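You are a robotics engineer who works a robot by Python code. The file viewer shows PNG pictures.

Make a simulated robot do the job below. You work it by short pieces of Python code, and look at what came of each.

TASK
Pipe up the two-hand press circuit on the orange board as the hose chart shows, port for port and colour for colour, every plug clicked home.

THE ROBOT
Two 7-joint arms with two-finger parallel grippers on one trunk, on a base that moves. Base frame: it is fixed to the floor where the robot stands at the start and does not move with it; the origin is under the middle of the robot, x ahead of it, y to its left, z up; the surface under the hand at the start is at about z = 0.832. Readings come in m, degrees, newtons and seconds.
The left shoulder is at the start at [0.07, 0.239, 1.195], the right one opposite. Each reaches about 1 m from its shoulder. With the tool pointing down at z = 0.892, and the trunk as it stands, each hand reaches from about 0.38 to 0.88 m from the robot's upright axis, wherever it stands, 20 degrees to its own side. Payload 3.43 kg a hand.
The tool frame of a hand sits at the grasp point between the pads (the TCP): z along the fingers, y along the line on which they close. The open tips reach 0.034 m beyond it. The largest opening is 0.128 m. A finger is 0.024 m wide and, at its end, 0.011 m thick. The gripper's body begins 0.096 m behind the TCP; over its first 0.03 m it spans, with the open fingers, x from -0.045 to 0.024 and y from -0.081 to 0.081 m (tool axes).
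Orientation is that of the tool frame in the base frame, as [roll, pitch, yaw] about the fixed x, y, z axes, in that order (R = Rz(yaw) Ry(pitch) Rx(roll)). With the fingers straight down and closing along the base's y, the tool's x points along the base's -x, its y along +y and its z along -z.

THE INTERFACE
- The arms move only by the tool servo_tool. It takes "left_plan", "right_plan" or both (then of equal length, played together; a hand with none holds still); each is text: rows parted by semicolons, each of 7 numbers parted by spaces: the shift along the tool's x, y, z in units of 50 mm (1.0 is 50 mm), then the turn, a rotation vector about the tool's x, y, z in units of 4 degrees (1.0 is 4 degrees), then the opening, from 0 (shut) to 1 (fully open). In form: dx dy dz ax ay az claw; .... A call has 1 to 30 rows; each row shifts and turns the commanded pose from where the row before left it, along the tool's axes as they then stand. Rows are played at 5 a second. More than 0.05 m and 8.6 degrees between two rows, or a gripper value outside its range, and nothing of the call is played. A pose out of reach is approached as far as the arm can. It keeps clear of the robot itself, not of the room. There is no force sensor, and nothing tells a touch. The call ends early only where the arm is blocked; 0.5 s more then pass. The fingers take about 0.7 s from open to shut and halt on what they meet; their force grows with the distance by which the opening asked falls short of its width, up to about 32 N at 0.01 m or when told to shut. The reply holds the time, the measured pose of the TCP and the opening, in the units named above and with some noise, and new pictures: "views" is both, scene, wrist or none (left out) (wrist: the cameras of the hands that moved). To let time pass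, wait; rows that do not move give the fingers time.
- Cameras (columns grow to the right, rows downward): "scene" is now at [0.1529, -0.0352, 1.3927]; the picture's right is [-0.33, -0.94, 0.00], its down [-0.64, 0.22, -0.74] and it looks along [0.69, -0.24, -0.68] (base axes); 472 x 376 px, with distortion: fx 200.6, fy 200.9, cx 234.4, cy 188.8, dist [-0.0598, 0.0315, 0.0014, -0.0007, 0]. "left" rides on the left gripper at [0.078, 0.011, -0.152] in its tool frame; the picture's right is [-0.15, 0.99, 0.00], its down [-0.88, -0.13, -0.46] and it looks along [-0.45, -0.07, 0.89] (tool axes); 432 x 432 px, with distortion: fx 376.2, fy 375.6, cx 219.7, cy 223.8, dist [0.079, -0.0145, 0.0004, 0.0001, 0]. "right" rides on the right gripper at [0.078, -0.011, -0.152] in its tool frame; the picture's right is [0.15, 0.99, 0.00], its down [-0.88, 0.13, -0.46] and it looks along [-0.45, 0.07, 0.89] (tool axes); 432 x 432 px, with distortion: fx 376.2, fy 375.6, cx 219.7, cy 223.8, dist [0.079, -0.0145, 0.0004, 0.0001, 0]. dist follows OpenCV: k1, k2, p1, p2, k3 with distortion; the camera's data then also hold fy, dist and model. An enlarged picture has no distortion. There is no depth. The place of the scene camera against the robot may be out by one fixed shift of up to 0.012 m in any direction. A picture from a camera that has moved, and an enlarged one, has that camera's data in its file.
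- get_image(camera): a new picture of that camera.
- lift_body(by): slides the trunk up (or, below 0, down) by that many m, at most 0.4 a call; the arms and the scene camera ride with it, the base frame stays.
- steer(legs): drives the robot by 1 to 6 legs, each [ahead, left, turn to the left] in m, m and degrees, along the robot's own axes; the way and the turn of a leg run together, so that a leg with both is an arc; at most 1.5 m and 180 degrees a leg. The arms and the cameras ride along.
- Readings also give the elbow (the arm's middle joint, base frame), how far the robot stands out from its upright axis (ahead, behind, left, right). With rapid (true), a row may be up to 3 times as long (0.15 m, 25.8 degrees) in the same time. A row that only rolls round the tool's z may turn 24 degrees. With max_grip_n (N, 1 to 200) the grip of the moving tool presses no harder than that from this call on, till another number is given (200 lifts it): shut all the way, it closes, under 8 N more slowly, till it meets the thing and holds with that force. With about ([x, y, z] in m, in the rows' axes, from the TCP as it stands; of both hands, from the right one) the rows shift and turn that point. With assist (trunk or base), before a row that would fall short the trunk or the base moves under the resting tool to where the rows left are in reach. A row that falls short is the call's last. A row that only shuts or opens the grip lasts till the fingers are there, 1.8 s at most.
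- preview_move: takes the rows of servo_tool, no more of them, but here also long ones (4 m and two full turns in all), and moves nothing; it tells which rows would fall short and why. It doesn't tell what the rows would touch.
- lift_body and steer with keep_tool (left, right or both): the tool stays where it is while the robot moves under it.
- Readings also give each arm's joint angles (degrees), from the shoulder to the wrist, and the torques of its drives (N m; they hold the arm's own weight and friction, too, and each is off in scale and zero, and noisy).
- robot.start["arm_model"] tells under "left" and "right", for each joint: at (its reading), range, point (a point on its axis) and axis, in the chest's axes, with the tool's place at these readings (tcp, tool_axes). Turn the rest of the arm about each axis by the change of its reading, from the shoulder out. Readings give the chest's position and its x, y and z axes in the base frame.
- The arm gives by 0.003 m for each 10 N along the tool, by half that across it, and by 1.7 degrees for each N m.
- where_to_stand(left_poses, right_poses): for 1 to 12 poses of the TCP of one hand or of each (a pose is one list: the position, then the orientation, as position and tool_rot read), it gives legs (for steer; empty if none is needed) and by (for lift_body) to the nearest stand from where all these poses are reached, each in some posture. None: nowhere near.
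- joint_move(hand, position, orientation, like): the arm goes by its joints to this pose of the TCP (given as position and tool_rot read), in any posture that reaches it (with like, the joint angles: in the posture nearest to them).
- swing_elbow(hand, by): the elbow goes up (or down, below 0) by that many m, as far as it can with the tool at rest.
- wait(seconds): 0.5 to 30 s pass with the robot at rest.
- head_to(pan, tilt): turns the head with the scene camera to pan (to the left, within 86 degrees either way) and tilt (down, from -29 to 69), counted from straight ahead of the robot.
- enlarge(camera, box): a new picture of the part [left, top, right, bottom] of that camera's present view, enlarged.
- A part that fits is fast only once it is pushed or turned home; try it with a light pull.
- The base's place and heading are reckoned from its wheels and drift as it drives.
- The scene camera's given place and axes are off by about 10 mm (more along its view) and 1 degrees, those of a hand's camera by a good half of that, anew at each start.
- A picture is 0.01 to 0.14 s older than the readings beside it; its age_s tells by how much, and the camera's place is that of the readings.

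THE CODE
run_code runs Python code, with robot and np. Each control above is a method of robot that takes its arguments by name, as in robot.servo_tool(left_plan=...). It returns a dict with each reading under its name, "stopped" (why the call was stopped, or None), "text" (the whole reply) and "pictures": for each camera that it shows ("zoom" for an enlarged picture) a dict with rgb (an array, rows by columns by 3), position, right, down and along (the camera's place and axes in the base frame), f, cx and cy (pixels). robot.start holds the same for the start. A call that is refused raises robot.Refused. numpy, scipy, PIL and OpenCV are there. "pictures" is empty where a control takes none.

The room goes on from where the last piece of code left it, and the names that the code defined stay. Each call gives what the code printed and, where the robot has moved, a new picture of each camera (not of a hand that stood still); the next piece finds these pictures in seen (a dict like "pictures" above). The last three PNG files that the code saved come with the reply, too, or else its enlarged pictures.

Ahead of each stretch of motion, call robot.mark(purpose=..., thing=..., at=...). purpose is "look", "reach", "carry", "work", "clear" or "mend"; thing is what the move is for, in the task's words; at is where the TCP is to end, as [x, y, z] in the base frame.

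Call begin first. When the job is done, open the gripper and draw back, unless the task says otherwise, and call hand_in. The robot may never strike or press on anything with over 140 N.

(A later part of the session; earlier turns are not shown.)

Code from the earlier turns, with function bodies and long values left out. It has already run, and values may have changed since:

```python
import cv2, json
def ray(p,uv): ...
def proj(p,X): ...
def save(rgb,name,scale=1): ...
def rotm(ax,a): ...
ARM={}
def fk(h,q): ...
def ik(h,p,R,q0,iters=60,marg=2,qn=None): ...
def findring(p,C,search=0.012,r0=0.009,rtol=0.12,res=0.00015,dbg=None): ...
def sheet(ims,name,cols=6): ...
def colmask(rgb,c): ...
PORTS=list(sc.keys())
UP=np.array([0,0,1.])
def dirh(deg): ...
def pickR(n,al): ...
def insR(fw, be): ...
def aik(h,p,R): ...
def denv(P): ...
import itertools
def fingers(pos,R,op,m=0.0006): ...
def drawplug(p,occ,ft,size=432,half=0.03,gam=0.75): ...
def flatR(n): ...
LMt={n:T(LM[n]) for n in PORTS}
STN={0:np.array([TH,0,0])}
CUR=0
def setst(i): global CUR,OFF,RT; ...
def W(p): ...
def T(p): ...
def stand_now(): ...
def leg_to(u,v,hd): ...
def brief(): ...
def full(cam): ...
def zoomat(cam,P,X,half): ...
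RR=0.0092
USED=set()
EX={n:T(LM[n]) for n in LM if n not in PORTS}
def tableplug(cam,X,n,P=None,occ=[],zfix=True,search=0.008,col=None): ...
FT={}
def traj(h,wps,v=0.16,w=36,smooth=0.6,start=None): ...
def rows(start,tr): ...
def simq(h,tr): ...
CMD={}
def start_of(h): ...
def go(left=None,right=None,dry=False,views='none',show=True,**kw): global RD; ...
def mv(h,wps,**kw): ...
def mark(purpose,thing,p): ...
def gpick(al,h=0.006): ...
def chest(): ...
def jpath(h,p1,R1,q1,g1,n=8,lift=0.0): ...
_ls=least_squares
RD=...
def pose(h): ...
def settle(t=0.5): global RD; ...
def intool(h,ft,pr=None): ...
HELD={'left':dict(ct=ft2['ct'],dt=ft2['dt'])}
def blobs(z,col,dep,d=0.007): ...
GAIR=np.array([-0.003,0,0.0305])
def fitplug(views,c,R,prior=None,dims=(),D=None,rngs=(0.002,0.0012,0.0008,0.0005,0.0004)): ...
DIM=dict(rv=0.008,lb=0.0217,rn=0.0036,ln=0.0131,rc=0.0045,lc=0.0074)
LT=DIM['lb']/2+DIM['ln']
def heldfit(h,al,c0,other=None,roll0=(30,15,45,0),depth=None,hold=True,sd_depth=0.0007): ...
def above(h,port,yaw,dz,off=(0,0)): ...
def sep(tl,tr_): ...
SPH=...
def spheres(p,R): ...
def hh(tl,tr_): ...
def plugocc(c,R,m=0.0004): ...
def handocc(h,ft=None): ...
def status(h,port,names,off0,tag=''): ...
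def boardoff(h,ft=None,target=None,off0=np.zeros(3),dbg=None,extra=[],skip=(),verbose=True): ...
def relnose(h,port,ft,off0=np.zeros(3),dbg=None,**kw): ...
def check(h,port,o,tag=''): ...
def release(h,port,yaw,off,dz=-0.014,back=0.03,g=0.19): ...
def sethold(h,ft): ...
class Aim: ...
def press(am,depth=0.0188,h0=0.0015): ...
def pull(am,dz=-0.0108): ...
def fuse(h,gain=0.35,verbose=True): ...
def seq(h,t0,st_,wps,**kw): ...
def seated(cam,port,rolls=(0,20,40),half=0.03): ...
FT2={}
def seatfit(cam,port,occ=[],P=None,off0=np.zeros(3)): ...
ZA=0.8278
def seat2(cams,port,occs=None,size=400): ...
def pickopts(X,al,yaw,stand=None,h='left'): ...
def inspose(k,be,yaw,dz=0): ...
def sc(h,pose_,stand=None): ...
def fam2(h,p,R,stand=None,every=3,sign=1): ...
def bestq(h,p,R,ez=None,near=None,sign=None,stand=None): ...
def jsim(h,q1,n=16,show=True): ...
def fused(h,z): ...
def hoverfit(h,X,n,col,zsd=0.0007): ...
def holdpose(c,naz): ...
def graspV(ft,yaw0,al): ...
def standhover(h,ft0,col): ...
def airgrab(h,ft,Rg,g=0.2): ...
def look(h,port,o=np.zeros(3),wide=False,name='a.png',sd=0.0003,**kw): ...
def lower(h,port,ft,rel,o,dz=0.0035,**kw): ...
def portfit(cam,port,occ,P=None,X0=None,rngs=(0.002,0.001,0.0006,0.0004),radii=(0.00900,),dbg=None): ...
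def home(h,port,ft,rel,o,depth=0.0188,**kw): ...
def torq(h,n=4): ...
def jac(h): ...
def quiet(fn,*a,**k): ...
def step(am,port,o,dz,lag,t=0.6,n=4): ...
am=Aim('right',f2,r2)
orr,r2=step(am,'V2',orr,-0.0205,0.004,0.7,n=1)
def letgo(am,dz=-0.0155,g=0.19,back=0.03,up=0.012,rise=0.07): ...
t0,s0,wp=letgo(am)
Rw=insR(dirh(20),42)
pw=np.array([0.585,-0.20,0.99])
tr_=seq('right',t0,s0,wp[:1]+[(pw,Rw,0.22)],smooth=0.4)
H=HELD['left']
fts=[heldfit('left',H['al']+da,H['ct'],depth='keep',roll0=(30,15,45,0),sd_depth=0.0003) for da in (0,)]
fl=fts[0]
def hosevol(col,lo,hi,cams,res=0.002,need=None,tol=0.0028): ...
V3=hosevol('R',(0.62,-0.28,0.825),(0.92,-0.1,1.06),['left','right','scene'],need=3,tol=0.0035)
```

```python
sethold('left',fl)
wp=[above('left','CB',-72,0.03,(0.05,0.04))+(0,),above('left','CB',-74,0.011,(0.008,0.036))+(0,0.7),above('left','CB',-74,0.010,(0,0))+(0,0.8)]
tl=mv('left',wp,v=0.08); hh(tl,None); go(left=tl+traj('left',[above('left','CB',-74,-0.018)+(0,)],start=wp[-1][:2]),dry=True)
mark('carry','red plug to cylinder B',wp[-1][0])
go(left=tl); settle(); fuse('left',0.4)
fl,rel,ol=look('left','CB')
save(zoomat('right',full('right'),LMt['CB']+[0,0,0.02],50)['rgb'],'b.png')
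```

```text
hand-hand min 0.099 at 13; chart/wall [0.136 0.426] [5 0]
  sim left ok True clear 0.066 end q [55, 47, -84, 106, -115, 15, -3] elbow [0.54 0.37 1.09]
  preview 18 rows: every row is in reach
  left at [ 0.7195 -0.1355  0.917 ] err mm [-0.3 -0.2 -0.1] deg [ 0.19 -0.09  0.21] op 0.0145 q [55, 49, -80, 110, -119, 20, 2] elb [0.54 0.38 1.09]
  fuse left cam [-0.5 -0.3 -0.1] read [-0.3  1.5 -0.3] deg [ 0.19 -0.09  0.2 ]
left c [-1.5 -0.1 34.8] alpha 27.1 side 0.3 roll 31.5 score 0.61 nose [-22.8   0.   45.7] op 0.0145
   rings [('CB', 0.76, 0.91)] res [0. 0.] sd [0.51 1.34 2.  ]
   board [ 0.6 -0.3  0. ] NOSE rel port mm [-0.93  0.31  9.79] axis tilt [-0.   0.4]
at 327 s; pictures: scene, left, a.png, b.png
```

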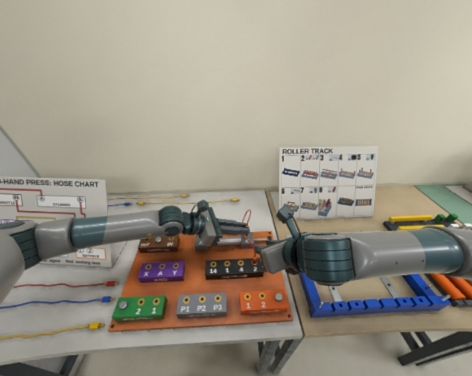

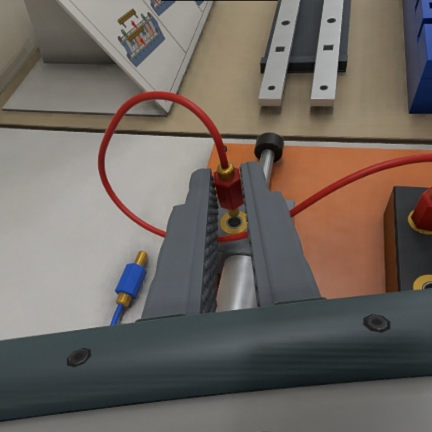

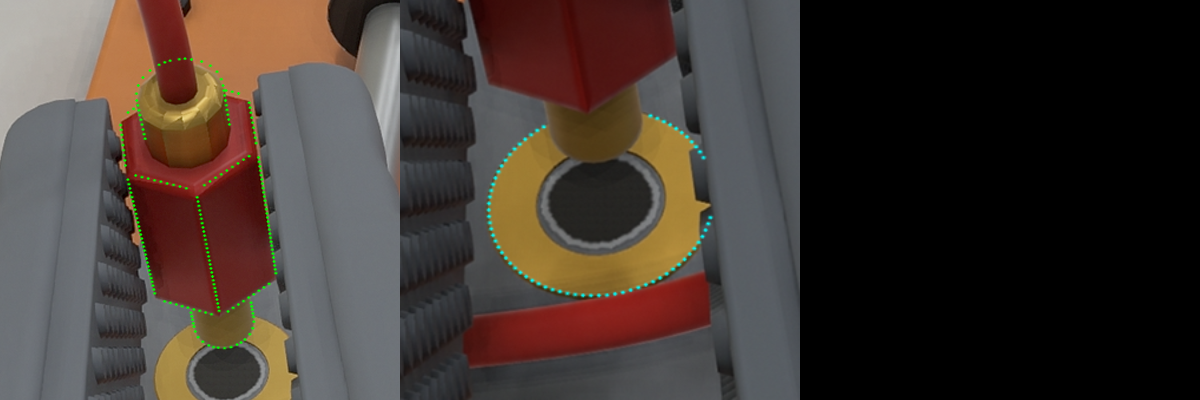

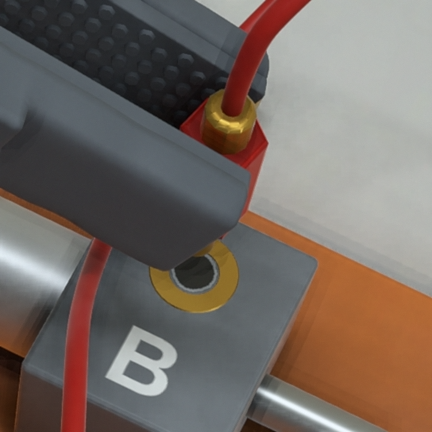

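```python
def twoview(h,port,ft,cams,name='a.png',o=np.zeros(3)):
    p,R=ft['pr']; views=[]; X0=LMt[port]; ims=[]; sh0=None
    for cam in cams:
        P=full(cam); c=ft['c']; dep=(c-P['position'])@P['along']; z=zoomat(cam,P,c,max(36 if cam!='scene' else 30,P['f']*0.03/dep))
        occ=fingers(p,R,RD[h+'_opening']+0.0012,m=0.0002 if cam==h else 0.0012)
        if cam!=h: occ=occ+handocc(h)[2:]
        dbg=[]; r=portfit(cam,port,occ+plugocc(ft['c'],ft['R'],0.0003 if cam==h else 0.001),P=P,X0=X0+o*(cam==h),rngs=(0.003,0.0015,0.0008,0.0004),dbg=dbg); print('   ring in',cam,(r['off']*1000).round(1),'vis %.2f inl %.2f'%(r['vis'],r['inl']))
        sh=X0-r['X']; z['position']=z['position']+sh
        if cam==h: sh0=sh
        views.append((z,[(N,d+N@sh0) for N,d in occ])); ims.append(cv2.resize(dbg[0],(400,400)))
    o_=views[0][0]['position']; v=ft['c']+sh0-o_; v/=np.linalg.norm(v)
    f2=max([fitplug(views,ft['c']+sh0+v*s,ft['R'],prior=lambda c,Rq:[(Rq[:,2]@R[:,1])/0.02]) for s in (-0.002,0,0.002)],key=lambda f:f['score'])
    rel=f2['c']+f2['R'][:,2]*LT-X0; ct=(f2['c']-sh0-p)@R
    print('   two views: NOSE rel mm',(rel*1000).round(2),'tilt',np.degrees(f2['R'][:2,2]).round(1),'score %.2f'%f2['score'],'in hand',(ct*1000).round(1))
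    sheet([drawplug(z,oc,f2,400,half=0.026) for z,oc in views]+ims[1:],name,3); return rel,f2
rel2,f2=twoview('left','CB',fl,['left','right'])
```

```text
ring in left [ 0.6 -0.3] vis 0.70 inl 0.95
   ring in right [-0.9  1. ] vis 0.34 inl 0.95
   two views: NOSE rel mm [-1.3   1.49 11.55] tilt [0.3 0.2] score 0.52 in hand [-0.6  0.  32.8]
at 327 s; pictures: a.png
```

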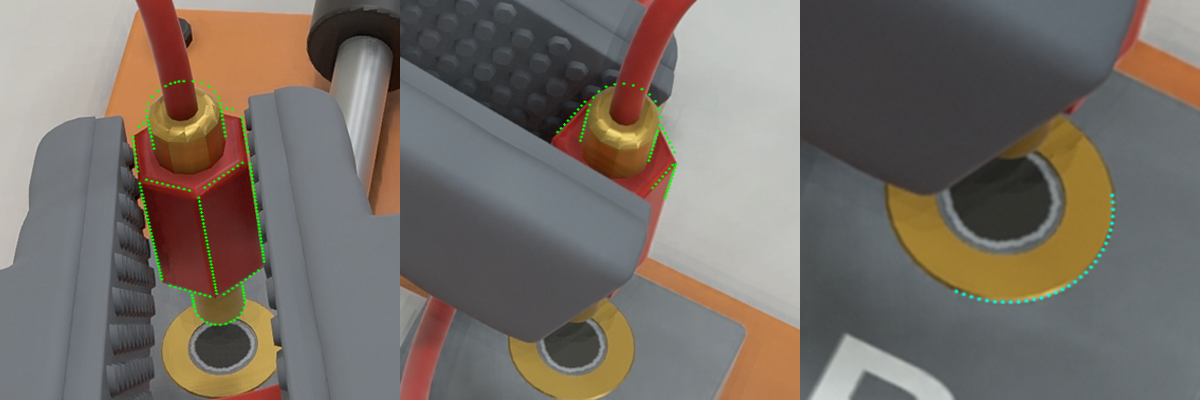

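```python
DIM['lc']=0.0071
def solids(D):
    h=D['lb']/2
    return [(6,[(-h,D['rv']),(h,D['rv'])]),
            (24,[(h,D['rn']),(h+D['ln']-0.0012,D['rn']),(h+D['ln']-0.0003,D['rn']-0.0006),(h+D['ln'],D['rn']-0.0014)]),
            (24,[(-h-D['lc'],D['rc']-0.0014),(-h-D['lc']+0.0015,D['rc']),(-h,D['rc'])])]
rel2,f2=twoview('left','CB',fl,['left','right'])
fl,rel,ol=lower('left','CB',fl,rel2,ol)
rel2,f2=twoview('left','CB',fl,['left','right'],o=ol)
```

```text
ring in left [ 0.6 -0.3] vis 0.70 inl 0.95
   ring in right [-0.9  1. ] vis 0.34 inl 0.94
   two views: NOSE rel mm [-1.44  1.91 11.9 ] tilt [0.2 1. ] score 0.54 in hand [-0.3  0.1 32.5]
left c [-1.5 -0.1 34.8] alpha 27.1 side 0.3 roll 31.6 score 0.59 nose [-22.9   0.   45.8] op 0.0145
   rings [('CB', 0.63, 0.87)] res [ 0. -0.] sd [0.51 1.4  2.  ]
   board [-0.3  1.3  0. ] NOSE rel port mm [ 1.65 -3.4  -0.08] axis tilt [-0.1 -0.1]
   ring in left [-0.4  1.3] vis 0.59 inl 0.82
Traceback (most recent call last):
  File "code89", line 9, in <module>
    rel2,f2=twoview('left','CB',fl,['left','right'],o=ol)
            ~~~~~~~^^^^^^^^^^^^^^^^^^^^^^^^^^^^^^^^^^^^^^
  File "code88", line 7, in twoview
    dbg=[]; r=portfit(cam,port,occ+plugocc(ft['c'],ft['R'],0.0003 if cam==h else 0.001),P=P,X0=X0+o*(cam==h),rngs=(0.003,0.0015,0.0008,0.0004),dbg=dbg); print('   ring in',cam,(r['off']*1000).round(1),'vis %.2f inl %.2f'%(r['vis'],r['inl']))
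                                                                                                                                                                                 ~^^^^^^^
TypeError: 'NoneType' object is not subscriptable
at 329 s; pictures: scene, left, a.png
```

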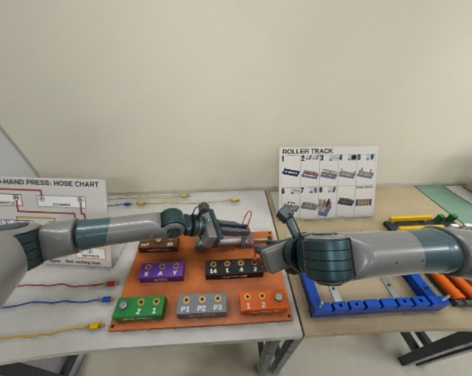

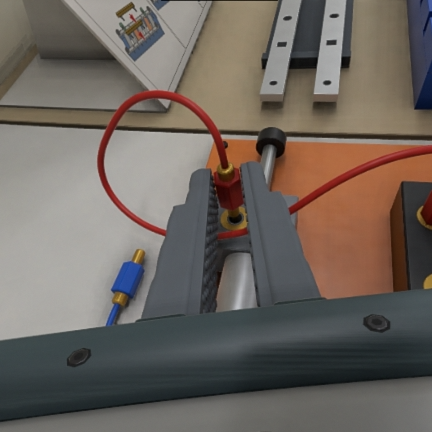

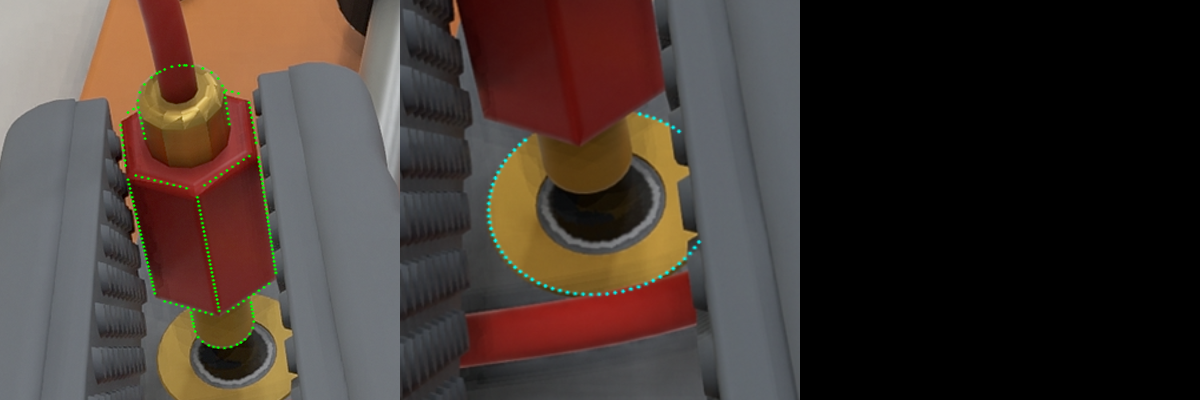

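```python
def twoview(h,port,ft,other,name='a.png',o=np.zeros(3),cd=None):
    p,R=ft['pr']; X0=LMt[port]; views=[]
    o1,ob=boardoff(h,ft,port,o,verbose=False)
    if other=='scene':
        Ps=full('scene'); rs=[(k,portfit('scene',k,[],P=Ps)) for k in PORTS if k not in USED and np.linalg.norm(LMt[k]-X0)<0.2]
        rs=[r['off'] for k,r in rs if r and r['inl']>0.8]; o2=np.r_[np.median(rs,0),0]; print('   scene rings',len(rs))
    else: o2,ob=boardoff(other,None,None,skip=(port,))
    print('   offsets',(o1*1000).round(1),(o2*1000).round(1))
    for cam,oo in ((h,o1),(other,o2)):
        P=full(cam); c=ft['c']-o1+oo; dep=(c-P['position'])@P['along']; z=zoomat(cam,P,c,max(36 if cam!='scene' else 30,P['f']*0.03/dep)); z['position']=z['position']-oo
        occ=fingers(p-o1,R,RD[h+'_opening']+0.0012,m=0.0002 if cam==h else 0.0015); views.append((z,occ))
    v=ft['c']-o1-views[0][0]['position']; v/=np.linalg.norm(v)
    f2=max([fitplug(views,ft['c']-o1+v*s,ft['R'],prior=lambda c,Rq:[(Rq[:,2]@R[:,1])/0.02]+list((Rq[:,2]-ft['R'][:,2])/0.01)) for s in (-0.004,-0.002,0,0.002)],key=lambda f:f['score'])
    rel=f2['c']+f2['R'][:,2]*LT-X0
    print('   two views: NOSE rel mm',(rel*1000).round(2),'tilt',np.degrees(f2['R'][:2,2]).round(1),'score %.2f'%f2['score'],'shift along ray %.1f'%((f2['c']-ft['c']+o1)@v*1000))
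    sheet([drawplug(z,oc,f2,500,half=0.026) for z,oc in views],name,2); return rel,f2
rel2,f2=twoview('left','CB',fl,'right',o=ol)
```

```text
rings [('V14', 1.0, 0.87), ('V1', 1.0, 0.88), ('V4', 0.68, 0.99)] res [-0.3  0.   0.1  0.   0.3 -0. ] sd [0.17 0.25 0.58]
   offsets [-0.3  1.3  0. ] [-0.5  1.2 -0.2]
   two views: NOSE rel mm [ 0.97 -1.26  2.8 ] tilt [0.3 0.3] score 0.54 shift along ray -3.6
at 329 s; pictures: a.png
```

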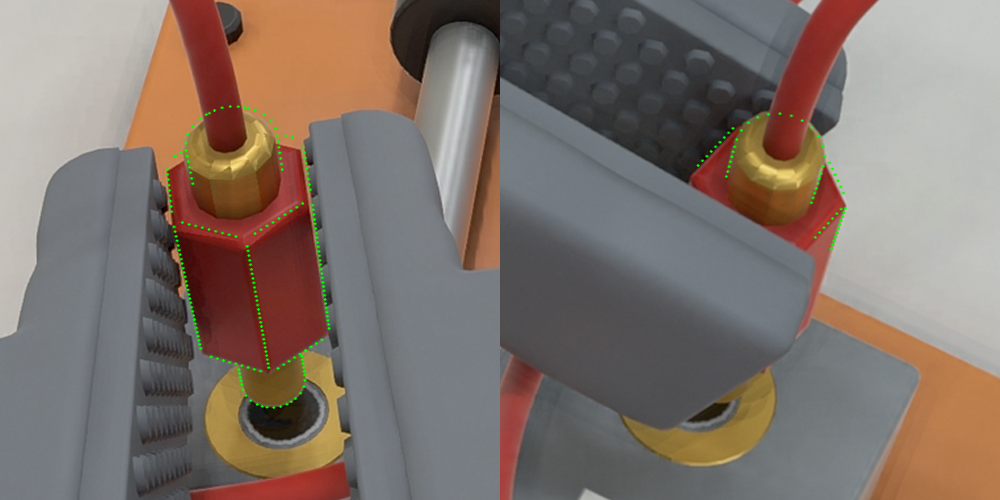

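```python
def press(am,depth=0.021,h0=0.0015):
    h=am.h; mark('work','plug into its port',am.at(-0.013)[0])
    go(**{h:mv(h,[am.at(h0)+(0,0.4),am.at(-0.007)+(0,0.7),am.at(-depth,0.45*(depth-0.007))+(0,1.1)],smooth=0.2)},show=False); settle()
def onaxis(ft,rel):
    v=ft['c']-ft['views'][0][0]['position']; v/=np.linalg.norm(v); m=rel-ft['R'][:,2]*0.006; s=-(m[:2]@v[:2])/(v[:2]@v[:2]); d=(rel+s*v)[2]
    print('   depth if on the port axis %.1f mm (view %.0f deg)'%(d*1000,np.degrees(np.arccos(-v[2])))); return d
am=Aim('left',fl,np.array([0.00095,-0.0011,0.003]),upright=False)
press(am); f1,r1,ol=look('left','CB',ol); onaxis(f1,r1); print(torq('left',2))
rel2,f2=twoview('left','CB',f1,'right',o=ol,name='b.png')
```

```text
left c [-1.6 -0.1 34.8] alpha 24.8 side 0.5 roll 29.5 score 0.64 nose [-23.4   0.1  44.8] op 0.0145
   rings [('CB', 0.35, 0.86)] res [0. 0.] sd [0.6  1.59 2.  ]
   board [-0.  2.  0.] NOSE rel port mm [  0.48  -1.93 -14.82] axis tilt [-0.6  1.2]
   depth if on the port axis -12.5 mm (view 42 deg)
[15.55   4.655  3.265  0.69  -0.02   1.405 -0.09 ]
   rings [('V14', 1.0, 0.9), ('V1', 1.0, 0.89), ('V4', 0.67, 0.99)] res [ 0.3  0.1  0.  -0.  -0.5 -0.1] sd [0.17 0.25 0.59]
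   offsets [0.1 2.  0. ] [ 0.4  1.1 -0.6]
   two views: NOSE rel mm [ -0.33   0.1  -12.04] tilt [-0.5  1. ] score 0.54 shift along ray -3.5
at 332 s; pictures: scene, left, a.png, b.png
```

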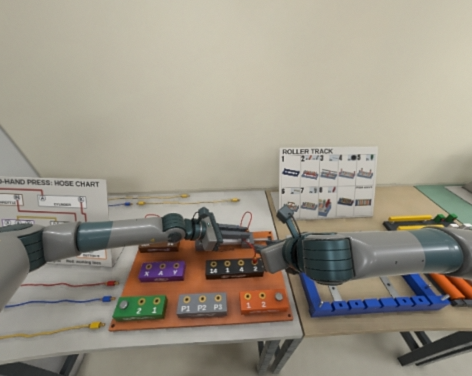

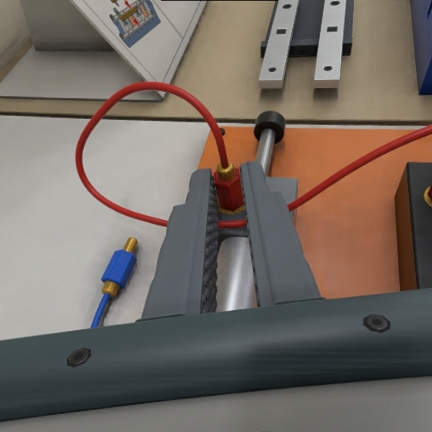

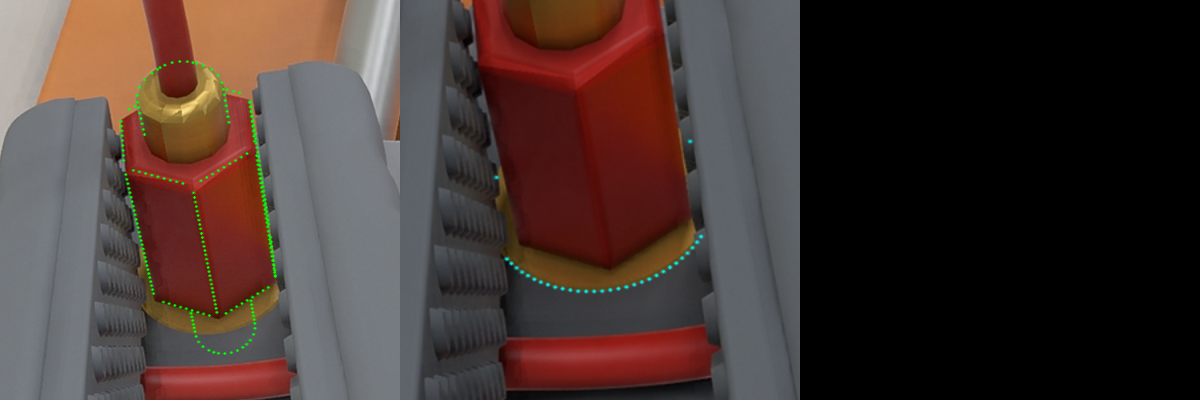

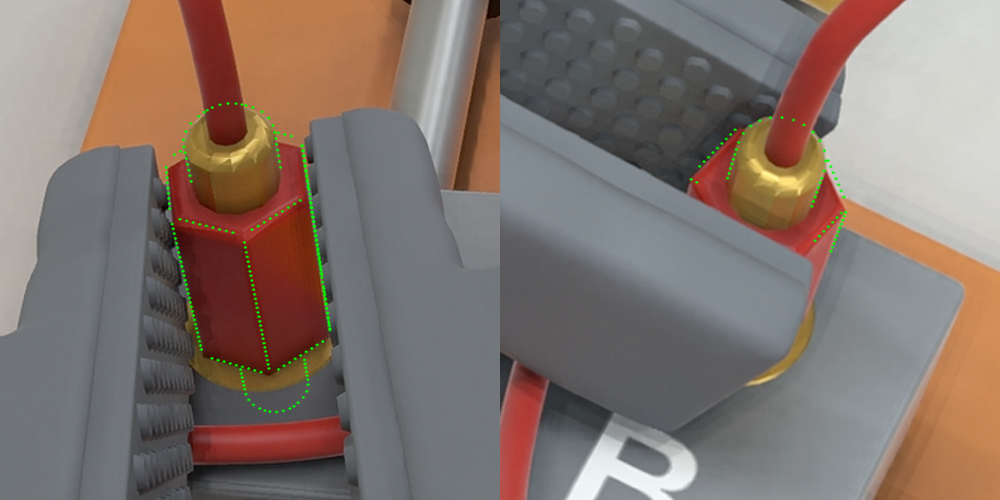

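```python
sethold('left',f1); ims=[]
for dz,lag in ((-0.0245,0.007),(-0.0118,0)):
    go(left=mv('left',[am.at(dz,lag)+(0,0.6)],smooth=0.2),show=False); settle()
    dbg=[]; H=HELD['left']; f1=heldfit('left',H['al'],H['ct'],depth='keep',roll0=(H['roll'],),sd_depth=0.0003); r1,ol=relnose('left','CB',f1,ol,dbg); onaxis(f1,r1); print(torq('left',2)); ims.append(cv2.resize(dbg[-1],(400,400)))
sheet(ims,'a.png',2)
```

```text
left c [-1.7 -0.1 34.7] alpha 24.1 side 0.5 roll 29.5 score 0.63 nose [-23.6   0.1  44.5] op 0.0145
   rings [('CB', 0.35, 0.88)] res [0. 0.] sd [0.61 1.61 2.  ]
   board [-0.3  0.   0. ] NOSE rel port mm [  0.5   -1.85 -14.8 ] axis tilt [-0.5  1.4]
   depth if on the port axis -12.5 mm (view 42 deg)
[11.36   5.015  0.145 -1.24  -0.05   2.68  -0.135]
left c [-1.7 -0.1 34.7] alpha 24.4 side 0.5 roll 29.5 score 0.63 nose [-23.5   0.1  44.6] op 0.0145
   rings [('CB', 0.3, 0.45)] res [0. 0.] sd [0.59 1.57 2.  ]
   board [-0.9 -1.   0. ] NOSE rel port mm [  1.67   0.45 -15.12] axis tilt [-1.   2.4]
   depth if on the port axis -14.6 mm (view 41 deg)
[22.1    6.875  9.145  5.16   0.13  -1.14  -0.005]
at 336 s; pictures: scene, a.png
```

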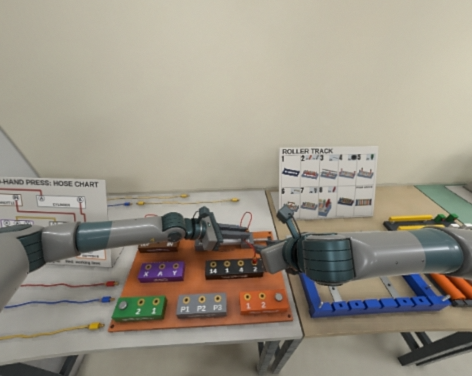

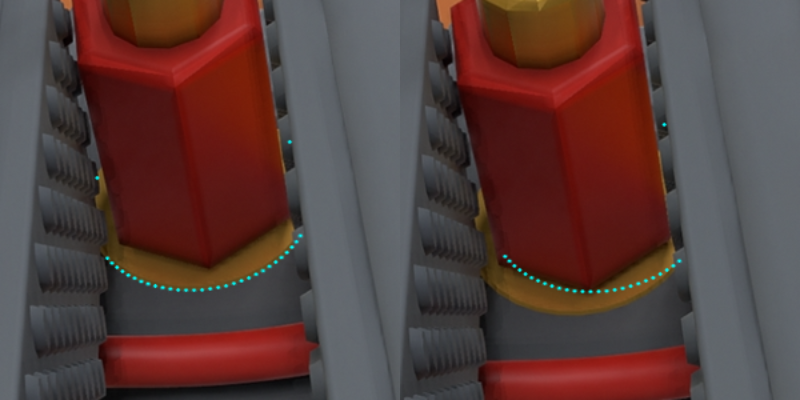

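```python
t0,s0,wp=letgo(am,dz=-0.0165,back=0.03,up=0.018,rise=0.075)
t0=mv('left',[am.at(-0.018,0.003)+(0,0.3)],smooth=0.2)+t0
tl=seq('left',t0,s0,wp,smooth=0.4); hh(tl,None)
mark('clear','red plug in cylinder B',wp[-1][0])
go(left=tl); settle(); USED.add('CB'); fuse('left',0.5)
ims=seat2(['right','left'],'CB',occs=[handocc('right'),handocc('left')])
ims+=seat2(['right','scene'],'CA',occs=[handocc('right'),[]]) if False else []
sheet(ims+[cv2.resize(seated('scene','CB'),(400,400))],'a.png',3)
```

```text
hand-hand min 0.102 at 0; chart/wall [0.153 0.426] [10  0]
  left at [ 0.7078 -0.0929  0.9642] err mm [ 0.2 -0.4  0.3] deg [-0.05 -0.14 -0.  ] op 0.0244 q [60, 57, -82, 117, -114, 19, 0] elb [0.53 0.42 1.13]
  fuse left cam [ 0.1 -0.5  0.4] read [-0.7 -1.3  0.3] deg [-0.1  -0.15 -0.04]
  seat CB gap mm 0.8 mouth offset [ 0.1 -0.3] tilt [0.1 1.2] score 0.69
at 340 s; pictures: scene, left, a.png
```

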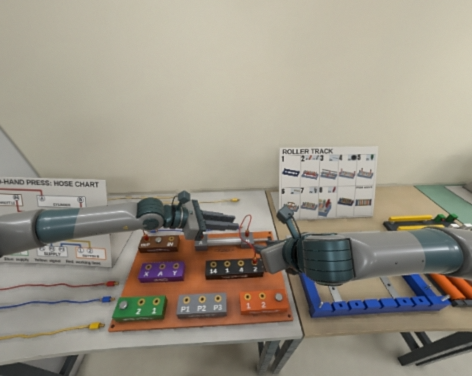

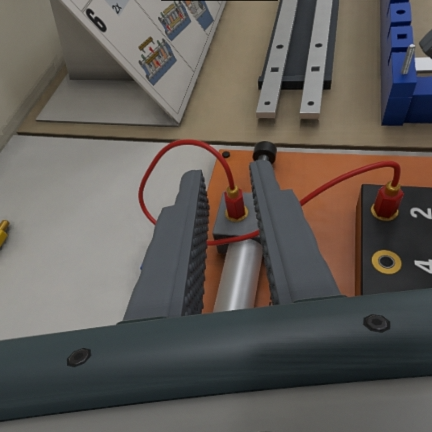

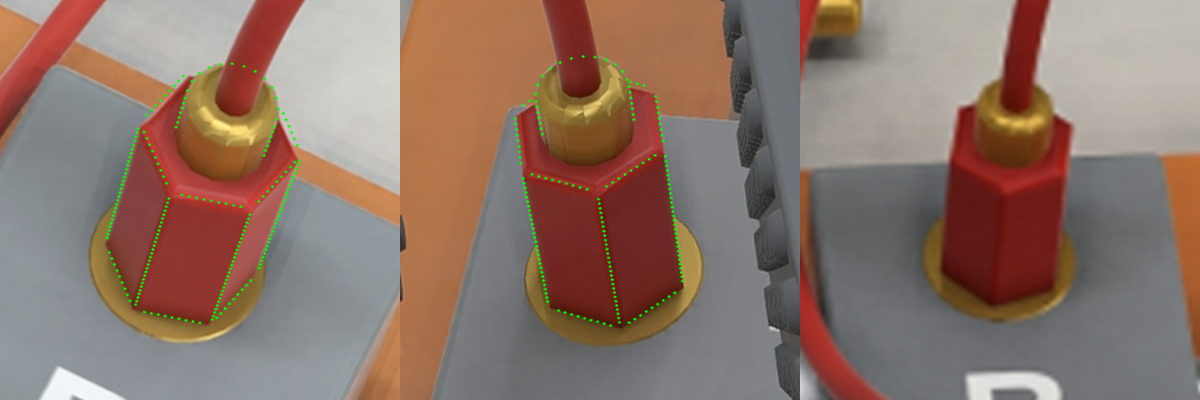

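```python
ims=seat2(['left','right'],'V2',occs=[handocc('left'),handocc('right')]); sheet(ims,'a.png',2)
Ps=full('scene')
for k in ('R3r','B3r','Y3r'):
    ft=tableplug('scene',np.r_[EX[k][:2],ZA],dirh(-90),P=Ps,col=k[0]); FT2[k]=ft['c']; print(k,ft['c'],ft['R'][:,2],round(ft['score'],2))
AL=48; Rp=pickR(dirh(-90),AL); pg=FT2['R3r']-Rp@gpick(AL,0.0055); ph=pg+[0,0.008,0.035]
fam2('left',pg,Rp)
HL=HELD['left']; HELD['left']=dict(ct=gpick(48,0.0055),al=48)
for naz in (-90,-70): print('stand',naz); fam2('left',*holdpose([0.59,0.31,1.2165],naz))
for yaw in (30,45,60): print('right',yaw); R=insR(dirh(yaw),42); fam2('right',np.array([0.58,0.36,0.845])-R@GAIR,R)
print('IN'); fam2('left',*inspose('IN',42,-15)); print('V4'); fam2('right',*inspose('V4',42,10))
```

```text
seat V2 gap mm 0.9 mouth offset [0.  0.1] tilt [0.3 0.3] score 0.55
R3r [0.5877 0.2834 0.8278] [-0.0175 -0.9998 -0.0036] 0.72
B3r [0.5397 0.2761 0.8278] [-0.0035 -1.     -0.0021] 0.74
Y3r [0.4714 0.2762 0.8278] [ 0.0025 -1.     -0.0078] 0.64
     [99, 32, 142, 96, 71, 79, -10] z1.29 | [92, 25, 135, 96, 80, 91, -13] z1.25 | [84, 18, 126, 96, 88, 103, -15] z1.20 | [-14, 47, 25, 96, -83, 95, 97] z0.98 | [-20, 56, 18, 96, -74, 83, 94] z1.04 | [-25, 66, 12, 96, -64, 72, 90] z1.10 | [-29, 75, 4, 96, -53, 61, 83] z1.16 | [-26, 85, -10, 96, -39, 52, 73] z1.21 | [-55, 96, 8, 96, -21, 46, 59] z1.26 | [-54, 105, -5, 96, 0, 44, 42] z1.30
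stand -90
     [149, 20, 117, 101, 42, 96, 17] z1.59 | [139, 16, 109, 101, 49, 105, 8] z1.56 | [13, 71, 35, 101, -53, 114, 136] z1.15 | [-13, 79, 50, 101, -48, 104, 128] z1.20 | [167, 31, 131, 101, 26, 82, 38] z1.60 | [158, 25, 124, 101, 35, 88, 27] z1.61 | [167, 101, -130, 101, -48, 104, 128] z1.20 | [105, 98, -81, 101, -42, 95, 118] z1.26 | [55, 103, -43, 101, -34, 87, 108] z1.33
stand -70
     [154, 18, 112, 112, 51, 87, 25] z1.62 | [143, 14, 105, 112, 57, 98, 17] z1.59 | [132, 12, 97, 112, 62, 110, 10] z1.54 | [3, 67, 52, 112, -62, 108, 154] z1.12 | [-24, 73, 67, 112, -57, 97, 147] z1.17 | [-63, 74, 94, 112, -51, 86, 139] z1.23 | [161, 21, 116, 112, 47, 80, 31] z1.63 | [156, 107, -113, 112, -57, 97, 147] z1.17 | [117, 106, -86, 112, -51, 86, 139] z1.23 | [81, 109, -62, 112, -43, 76, 129] z1.30
right 30
     
right 45
     
right 60
     
IN
     [13, 52, -28, 131, -156, 77, 47] z1.00 | [27, 61, -49, 131, -157, 71, 61] z1.07 | [52, 67, -80, 131, -159, 66, 76] z1.14 | [81, 65, -115, 131, -163, 61, 91] z1.22
V4
     [99, -1, -135, 127, -155, 72, 131] z1.30 | [90, 7, -125, 127, -155, 78, 117] z1.24 | [79, 13, -114, 127, -157, 84, 104] z1.17 | [68, 16, -102, 127, -160, 89, 91] z1.10
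at 340 s; pictures: a.png
```

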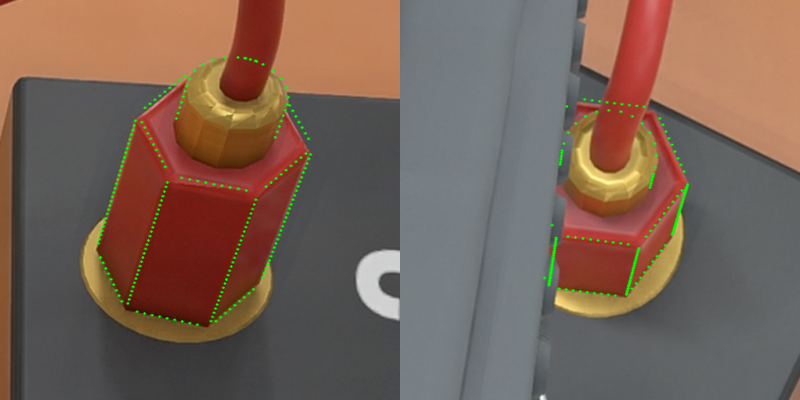

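```python
def ev2(h,p,R,stand,sign=1):
    C=rotm([0,0,1],np.radians(stand[2])); c=np.array([stand[0],stand[1],stand[3]]); s=aik(h,(p-c)@C,C.T@R); sg=1 if h=='left' else -1
    s=s[(s[:,5]*sign>0)&(s[:,2]<10)&(s[:,2]>-135)&(s[:,9]+c[2]>1.0)&(s[:,1]<90)]
    if not len(s): return -99,None
    E=s[:,7:10]@C.T+c; Wr=s[:,10:13]@C.T+c; S=c+C@[0.0654,sg*0.239,0]; t=np.linspace(0,1,8)[None,:,None]
    cl=np.minimum((denv(E[:,None]*(1-t)+Wr[:,None]*t)-0.062).min(1),(denv(E[:,None]*(1-t)+S*t)-0.075).min(1))
    rng=ARM[h]['rng']; jm=np.minimum(s[:,:7]-rng[:,0],rng[:,1]-s[:,:7]); jm[:,3]=np.minimum(s[:,3]-22,144-s[:,3]); jm[:,1]=np.minimum(jm[:,1],92-s[:,1]); jm[:,4]+=5
    sc_=np.minimum(cl/0.003,jm.min(1)); i=np.argmax(sc_); return sc_[i],s[i,:7]
def pk(X,al,yaw=0): R=pickR(dirh(-90+yaw),al); return X-R@gpick(al,0.0055),R
def hp(c,naz,al): R=pickR(dirh(naz),al); return np.array(c)-R@gpick(al,0.0055),R
def sg_(c,yaw,al=50): R=insR(dirh(yaw),90-al); return np.array(c)-R@GAIR,R
tests=[('R3r','left',pk(FT2['R3r'],50)),('Y3r','left',pk(FT2['Y3r'],50)),('Lst','left',hp([0.59,0.25,1.2165],-70,50)),('LstY','left',hp([0.5,0.25,1.235],-70,50)),('Rst','right',sg_([0.575,0.3,0.845],25)),('RstY','right',sg_([0.49,0.3,0.845],25)),('IN','left',inspose('IN',40,-20)),('V4','right',inspose('V4',40,15)),('Y','left',inspose('Y',40,-15)),('R2','right',inspose('R2',40,30)),('L1','left',inspose('L1',40,-20)),('P1','right',inspose('P1',40,20)),('P3','left',inspose('P3',40,-20)),('R1','right',inspose('R1',40,20)),('B1r','left',pk(FT['B1r','scene']['c'],48))]
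print(' '*26,' '.join('%5s'%t[0] for t in tests)); res_=[]
for stand in itertools.product((-0.06,0.0,0.06),(0.0,0.06,0.12),(0,12,24),(1.26,1.34)):
    o=[ev2(h,p,R,stand)[0] for _,h,(p,R) in tests]; res_.append((np.sort(o[:-1])[:3].sum(),stand,o))
for m,stand,o in sorted(res_,key=lambda r:-r[0])[:12]: print('%26s'%str(stand),' '.join('%5.0f'%x for x in o))
```

```text
R3r   Y3r   Lst  LstY   Rst  RstY    IN    V4     Y    R2    L1    P1    P3    R1   B1r
    (-0.06, 0.06, 0, 1.26)    24    24    19     9    17    17    35    23    24    17    14    15    24    13   -99
     (-0.06, 0.0, 0, 1.26)    24    24    30    19     9    10    35    21    22    15    14    18    21    13   -99
    (-0.06, 0.0, 12, 1.26)    24    24    37    26    22    20    38    18    26     8    18    14    23     6   -99
   (-0.06, 0.12, 12, 1.26)    24    14    21    15    23    21    25    23    25    15    20     7    13     8   -99
   (-0.06, 0.06, 12, 1.26)    24    24    28    19    26    23    31    20    28    11    18    10    19     6   -99
    (-0.06, 0.12, 0, 1.26)    24     7    13     1    23    20    35    26    26    20    17    14    22    15   -99
       (0.0, 0.0, 0, 1.26)    24    24    23    14    10     9    27    16    17     6     5    14    18     4   -99
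      (0.0, 0.06, 0, 1.26)    24    16    11     1    17    14    27    18    20     8     8     9    22     4   -99
      (0.0, 0.12, 0, 1.26)    17     1     4     1    21    18    28    21    23    12    13     6    20     6   -99
   (-0.06, 0.12, 12, 1.34)    24    24    19    11    17    14    22    18    21    22    12   -99    12    16   -99
   (-0.06, 0.06, 12, 1.34)    20    24    25    16    21    19    29    13    21    19     9   -99    16    11   -99
    (-0.06, 0.0, 12, 1.34)     8    24    35    24    19    17    35     9    19    16     9     6    16   -99   -99
at 340 s; pictures: none, as the robot has not moved
```

```python
def register(search=0.02):
    P=full('scene'); A=[];B=[]
    for k in PORTS:
        if k in USED: continue
        uv=proj(P,LMt[k]); z=zoomat('scene',P,LMt[k],32); o=findring(z,LMt[k],search=search,r0=RR,rtol=0.04)
        if o['score']>3.2 and o['inl']>0.7: A.append(LMt[k][:2]); B.append(o['X'][:2])
    A=np.array(A);B=np.array(B); c0=A.mean(0)
    s=_ls(lambda x:((A-c0)@rotm([0,0,1],x[2])[:2,:2].T+c0+x[:2]-B).ravel()*1000,np.r_[np.median(B-A,0),0],loss='cauchy',f_scale=0.7,x_scale=[1e-3,1e-3,1e-2]); x=s.x
    Rz=rotm([0,0,1],x[2]); t=np.r_[c0+x[:2],0]-Rz@np.r_[c0,0]; new=np.r_[STN[CUR][0]+x[2],W(t)[:2]]
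    STN[CUR]=new; setst(CUR); print('  registered on',len(A),'rings: shift mm',(x[:2]*1000).round(1),'turn %.2f'%np.degrees(x[2]),'residual',np.sort(abs(s.fun))[-3:].round(1))
def resync():
    for h in ('left','right'):
        p,R=pose(h); CMD[h]=((p+T(RD[h+'_position']))/2,R)
def drive(u,v,hd):
    global RD
    RD=robot.steer(legs=[[float(x) for x in leg_to(u,v,hd)]]); print('  steer stopped:',RD['stopped']); settle()
    n=max(STN)+1; STN[n]=STN[CUR].copy(); setst(n); register(); resync(); print('  stand',np.round(stand_now(),3),'stands out',RD['stands out'])
print(RD['stands out'])
mark('reach','third red hose',FT2['R3r'])
drive(-0.06,0.02,4); brief()
Ps=full('scene'); ims=[]
for k in ('R3r','B3r','Y3r'):
    ft=tableplug('scene',FT2[k],dirh(-90),P=Ps,col=k[0]); print(k,ft['c'],ft['c']-FT2[k],round(ft['score'],2)); ims.append(ft['im'])
sheet(ims,'a.png',3)
```

```text
[0.63, 0.299, 0.655, 0.492]
  steer stopped: None
  registered on 6 rings: shift mm [ 1.1 -5.3] turn -0.37 residual [0.1 0.2 0.2]
  stand [-0.064  0.021  4.359  1.261] stands out [0.63, 0.299, 0.655, 0.492]
t 343.1 stopped None stand [-0.064  0.021  4.359  1.261]
  left [0.5183 0.1866 0.9625] z [ 0.49  -0.746 -0.451] op 0.0244 q [60, 57, -82, 117, -114, 19, 0] elb [0.19 0.62 1.13]
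  right [0.4324 0.0477 0.9893] z [ 0.533  0.402 -0.745] op 0.0278 q [71, 30, -89, 139, -148, 86, 74] elb [ 0.4  -0.37  1.14]
R3r [0.7786 0.2131 0.8278] [ 0.1909 -0.0703  0.    ] 0.23
B3r [0.5389 0.2763 0.8278] [-0.0008  0.0002  0.    ] 0.74
Y3r [0.4713 0.2762 0.8278] [-0.0001  0.      0.    ] 0.45
at 343 s; pictures: scene, right, left, a.png
```

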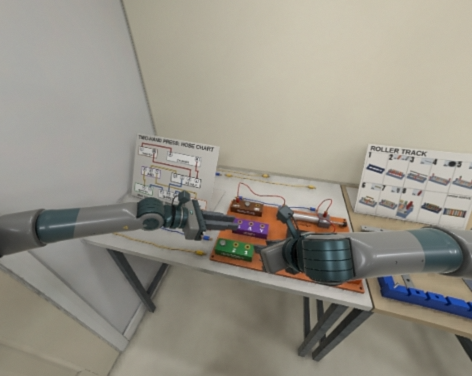

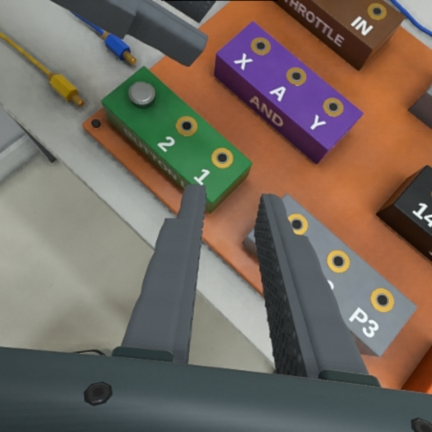

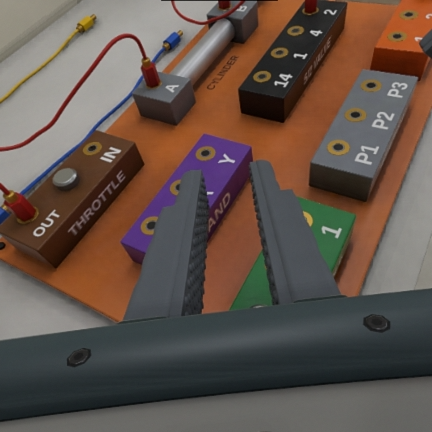

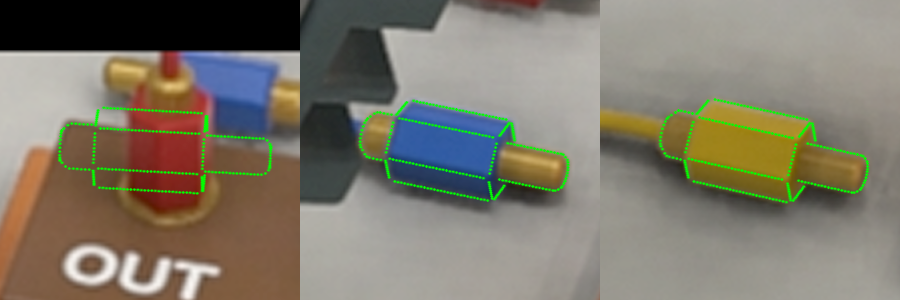

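```python
def simq(h,tr):
    C,c=chest(); q=np.array(RD[h+'_joint angles']); cl=[];oks=[];qs=[]
    for p,R,g in tr:
        q,ok=ik(h,(p-c)@C,C.T@R,q,marg=0.5); x,Rx,P,_=fk(h,q); P=P@C.T+c; t=np.linspace(0,1,10)[:,None]
        cl.append(min((denv(P[3]*(1-t)+P[5]*t)-0.06).min(),(denv(P[3]*(1-t)+P[1]*t)-0.075).min())); oks.append(ok); qs.append(q)
    print('  sim',h,'ok',all(oks),'clear %.3f'%min(cl),'end q',q.round().astype(int).tolist(),'elbow',P[3].round(2),'max dq %.0f'%abs(np.diff(np.array(qs),axis=0)).max()); return min(cl)
def preview(left=None,right=None):
    tr={h:t for h,t in (('left',left),('right',right)) if t}; n=max(len(t) for t in tr.values())
    for h in tr: tr[h]=tr[h]+[tr[h][-1]]*(n-len(tr[h]))
    k=int(np.ceil(n/30)); idx=sorted(set(list(range(k-1,n,k))+[n-1]))[-30:]
    txt=robot.preview_move(**{h+'_plan':';'.join(rows(start_of(h),[tr[h][i] for i in idx])) for h in tr})['text']; print('  preview',n,'rows:',txt); return 'every row is in reach' in txt
def safe(left=None,right=None,hmin=0.03,cmin=0.015):
    a=hh(left,right); c=min(simq(h,t) for h,t in (('left',left),('right',right)) if t); ok=preview(left,right) and a>hmin and c>cmin
    if not ok: print('  NOT MOVED')
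    return ok
AL=50; Rp=pickR(dirh(-90),AL); pg=FT2['R3r']-Rp@gpick(AL,0.0055); ph=pg+[0,0.008,0.033]
ql=bestq('left',ph,Rp,ez=1.14); print(ql); wl=jpath('left',ph,Rp,ql,0.2,lift=0.03)
wl=[(p+np.array([-0.03,0,0])*np.sin(np.pi*((i+1)/8)),R,g) for i,(p,R,g) in enumerate(wl)]
for w_ in wl: print(w_[0],w_[1][:,2].round(2),w_[1][:,0].round(2),'low %.3f'%(spheres(*w_[:2])[:,2]-SPH[:,3]).min())
tl=mv('left',wl,w=40)
if safe(left=tl):
    mark('reach','third red hose plug',pg); go(left=tl); settle(); fuse('left',0.5)
    ft=hoverfit('left',FT2['R3r'],dirh(-90),'R'); save(ft['im'],'a.png')
```

```text
[ 67.7377  43.5316 -84.8649  63.8774 -47.2455  66.9628  87.6946]
[0.5155 0.2022 0.9645] [ 0.47 -0.68 -0.56] [ 0.57 -0.25  0.78] low 0.932
[0.5144 0.2185 0.9647] [ 0.42 -0.63 -0.65] [ 0.81 -0.07  0.58] low 0.930
[0.5166 0.2347 0.9617] [ 0.35 -0.6  -0.72] [0.93 0.16 0.32] low 0.926
[0.523  0.2509 0.9544] [ 0.27 -0.59 -0.76] [0.93 0.37 0.04] low 0.918
[0.534  0.2672 0.9426] [ 0.18 -0.61 -0.77] [ 0.8   0.55 -0.24] low 0.906
[0.5492 0.2834 0.9266] [ 0.11 -0.64 -0.76] [ 0.58  0.66 -0.48] low 0.890
[0.5676 0.2997 0.9074] [ 0.04 -0.7  -0.71] [ 0.3   0.69 -0.66] low 0.872
[0.5877 0.3159 0.8864] [ 0.   -0.77 -0.64] [-0.    0.64 -0.77] low 0.852
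  hand-hand min 0.103 at 0; chart/wall [0.058 0.334] [23  0]
  sim left ok True clear 0.064 end q [62, 43, -74, 64, -55, 71, 91] elbow [0.26 0.56 1.11] max dq 7
  preview 24 rows: every row is in reach
  left at [0.5864 0.3149 0.8862] err mm [-1.3 -1.1 -0.1] deg [0.31 0.07 0.06] op 0.0259 q [61, 44, -72, 68, -57, 70, 93] elb [0.26 0.56 1.11]
  fuse left cam [-1.3 -0.6 -0.3] read [-2.2  1.7 -0.7] deg [0.32 0.08 0.08]
  plug [0.5862 0.2846 0.827 ] n az -90.9 score 0.69 in tool c [24.8 -0.7 62.2] alpha 49.4 side -1.0 roll 29.3 score 0.69
at 350 s; pictures: scene, left, a.png
```

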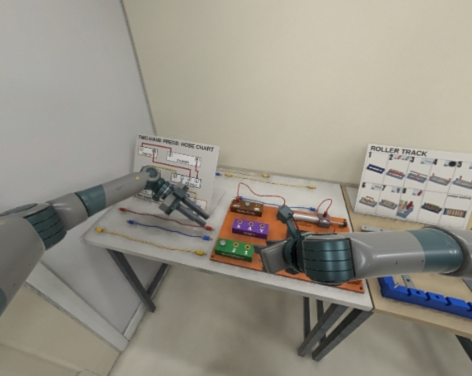

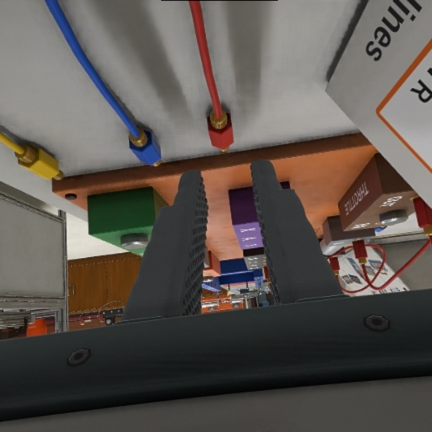

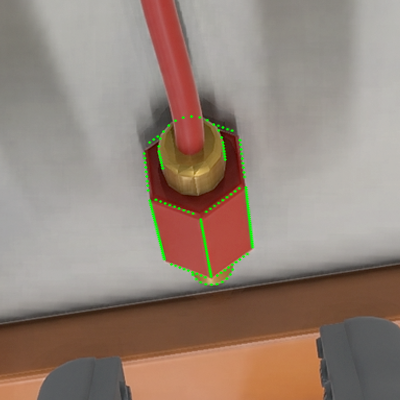

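```python
def hoverfit(h,X,n,col):
    P=full(h); dep=(X-P['position'])@P['along']; z=fused(h,zoomat(h,P,X,max(36,P['f']*0.034/dep))); occ=fingers(*CMD[h],RD[h+'_opening'])
    cen,ar=blobs(z,col,dep); o=z['position']; r0=np.linalg.norm(X-o); X1=o+ray(z,cen[np.argmin(np.linalg.norm(cen-proj(z,X),axis=1))])*r0 if len(cen) else X
    pr=lambda c,R:[(np.linalg.norm(c-o)-r0)/0.0003,R[2,2]/0.01]
    ft=max([fitplug([(z,occ)],x,flatR(n)@rotm([0,0,1],np.radians(30)),prior=pr) for x in (X,X1)],key=lambda f:f['score']); ft['im']=drawplug(z,occ,ft,400)
    print('  plug',ft['c'],'vs known',((ft['c']-X)*1000).round(1),'n az %.1f'%np.degrees(np.arctan2(ft['R'][1,2],ft['R'][0,2])),'in tool',intool(h,ft,CMD[h])[2]); return ft
def descend(X,Rp,al,col,g=0.19,n=dirh(-90)):
    ft=hoverfit('left',X,n,col); pg=ft['c']-Rp@gpick(al,0.0052)
    go(left=mv('left',[(pg+UP*0.010-n*0.001,Rp,g,0.4),(pg,Rp,g,0.45)],v=0.06,smooth=0.4),show=False); settle(); fuse('left',0.3)
    ft=hoverfit('left',X,n,col); print('  wanted',(gpick(al,0.0055)*1000).round(1))
    z=zoomat('scene',full('scene'),X,14); sheet([ft['im'],cv2.resize(z['rgb'][:,48:424],(400,400))],'a.png',2); return ft
ft=descend(FT2['R3r'],Rp,AL,'R')
```

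```text
plug [0.5861 0.284  0.8268] vs known [-1.6  0.6 -1. ] n az -90.9 in tool c [24.6 -0.7 62.9] alpha 49.4 side -1.0 roll 29.5 score 0.69
  fuse left cam [-0.9 -0.1  2.2] read [-0.6  1.4  1.1] deg [-0.33 -0.    0.02]
  plug [0.5847 0.2823 0.8315] vs known [-3.1 -1.1  3.6] n az -93.5 in tool c [-0.3 -1.2 34.1] alpha 50.0 side -3.5 roll 28.7 score 0.23
  wanted [ 3.8  0.  35.2]
at 352 s; pictures: scene, left, a.png
```

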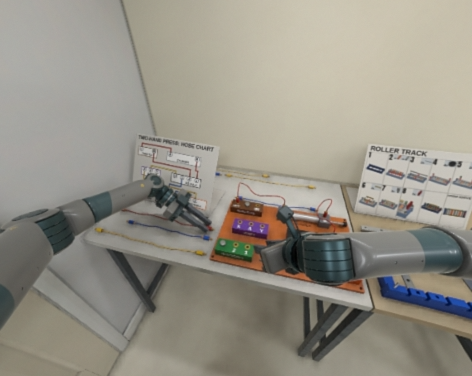

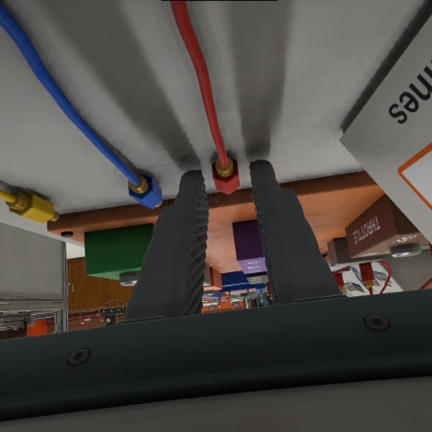

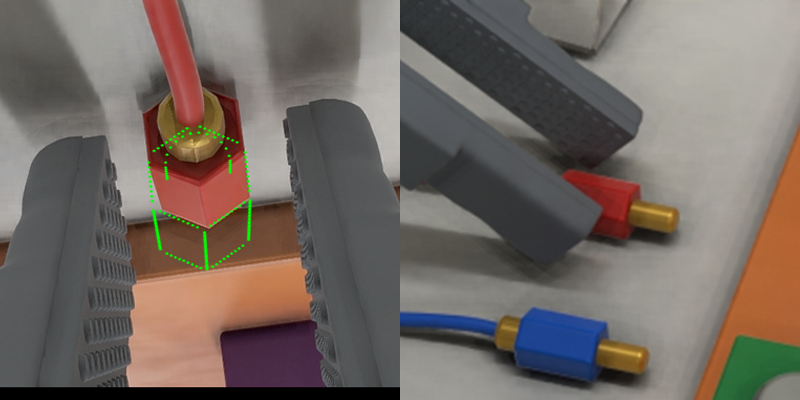

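```python
def hoverfit(h,X,n,col):
    P=full(h); dep=(X-P['position'])@P['along']; z=fused(h,zoomat(h,P,X,max(36,P['f']*0.034/dep))); occ=fingers(*CMD[h],RD[h+'_opening'])
    cen,ar=blobs(z,col,dep); o=z['position']; r0=np.linalg.norm(X-o); X1=o+ray(z,cen[np.argmin(np.linalg.norm(cen-proj(z,X),axis=1))])*r0 if len(cen) else X
    pr=lambda c,R:[(np.linalg.norm(c-o)-r0)/0.0003,R[2,2]/0.01]; R0=flatR(n)@rotm([0,0,1],np.radians(30))
    fts=[fitplug([(z,occ)],x,R0,prior=pr) for x in (X,X1)]
    if max(f['score'] for f in fts)<0.55: fts+=[fitplug([(z,occ)],X+z['right']*a+z['down']*b,R0,prior=pr) for a in (-0.002,0,0.002) for b in (-0.0035,-0.0015,0.0015,0.0035)]
    ft=max(fts,key=lambda f:f['score']); ft['im']=drawplug(z,occ,ft,400)
    print('  plug',ft['c'],'vs known',((ft['c']-X)*1000).round(1),'n az %.1f'%np.degrees(np.arctan2(ft['R'][1,2],ft['R'][0,2])),'in tool',intool(h,ft,CMD[h])[2]); return ft
ft=hoverfit('left',FT2['R3r'],dirh(-90),'R'); save(ft['im'],'a.png')
```

```text
plug [0.5853 0.2842 0.8255] vs known [-2.5  0.8 -2.3] n az -90.9 in tool c [ 5.5 -0.6 36.5] alpha 50.7 side -0.9 roll 29.7 score 0.68
at 352 s; pictures: a.png
```

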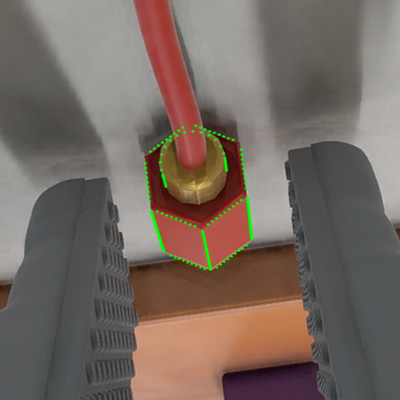

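```python
def closeon(ft,al,X,col,n=dirh(-90),g=0.19):
    p0,R0=CMD['left']; ct=(ft['c']-p0)@R0; d=R0@(ct-gpick(al,0.0055)); print('  shift',(d*1000).round(1))
    t=mv('left',[(p0+d,R0,g,0.2)],smooth=0.2) if np.linalg.norm(d)>0.0007 else []
    p1=t[-1][0] if t else p0
    go(left=t+[(p1,R0,0.0)]*3,show=False); settle()
    fl=heldfit('left',al,gpick(al,0.0055),depth='keep',roll0=(30,),sd_depth=0.0003); sethold('left',fl)
    z=zoomat('scene',full('scene'),X,14); sheet([fl['ims'][0],cv2.resize(z['rgb'][:,48:424],(400,400))],'a.png',2); return fl
fl=closeon(ft,AL,FT2['R3r'],'R')
```

```text
shift [-0.6  0.  -2.1]
left c [ 3.9 -0.2 35.4] alpha 51.2 side -0.9 roll 29.6 score 0.67 nose [-11.1  -0.5  54. ] op 0.0146
at 354 s; pictures: scene, left, a.png
```

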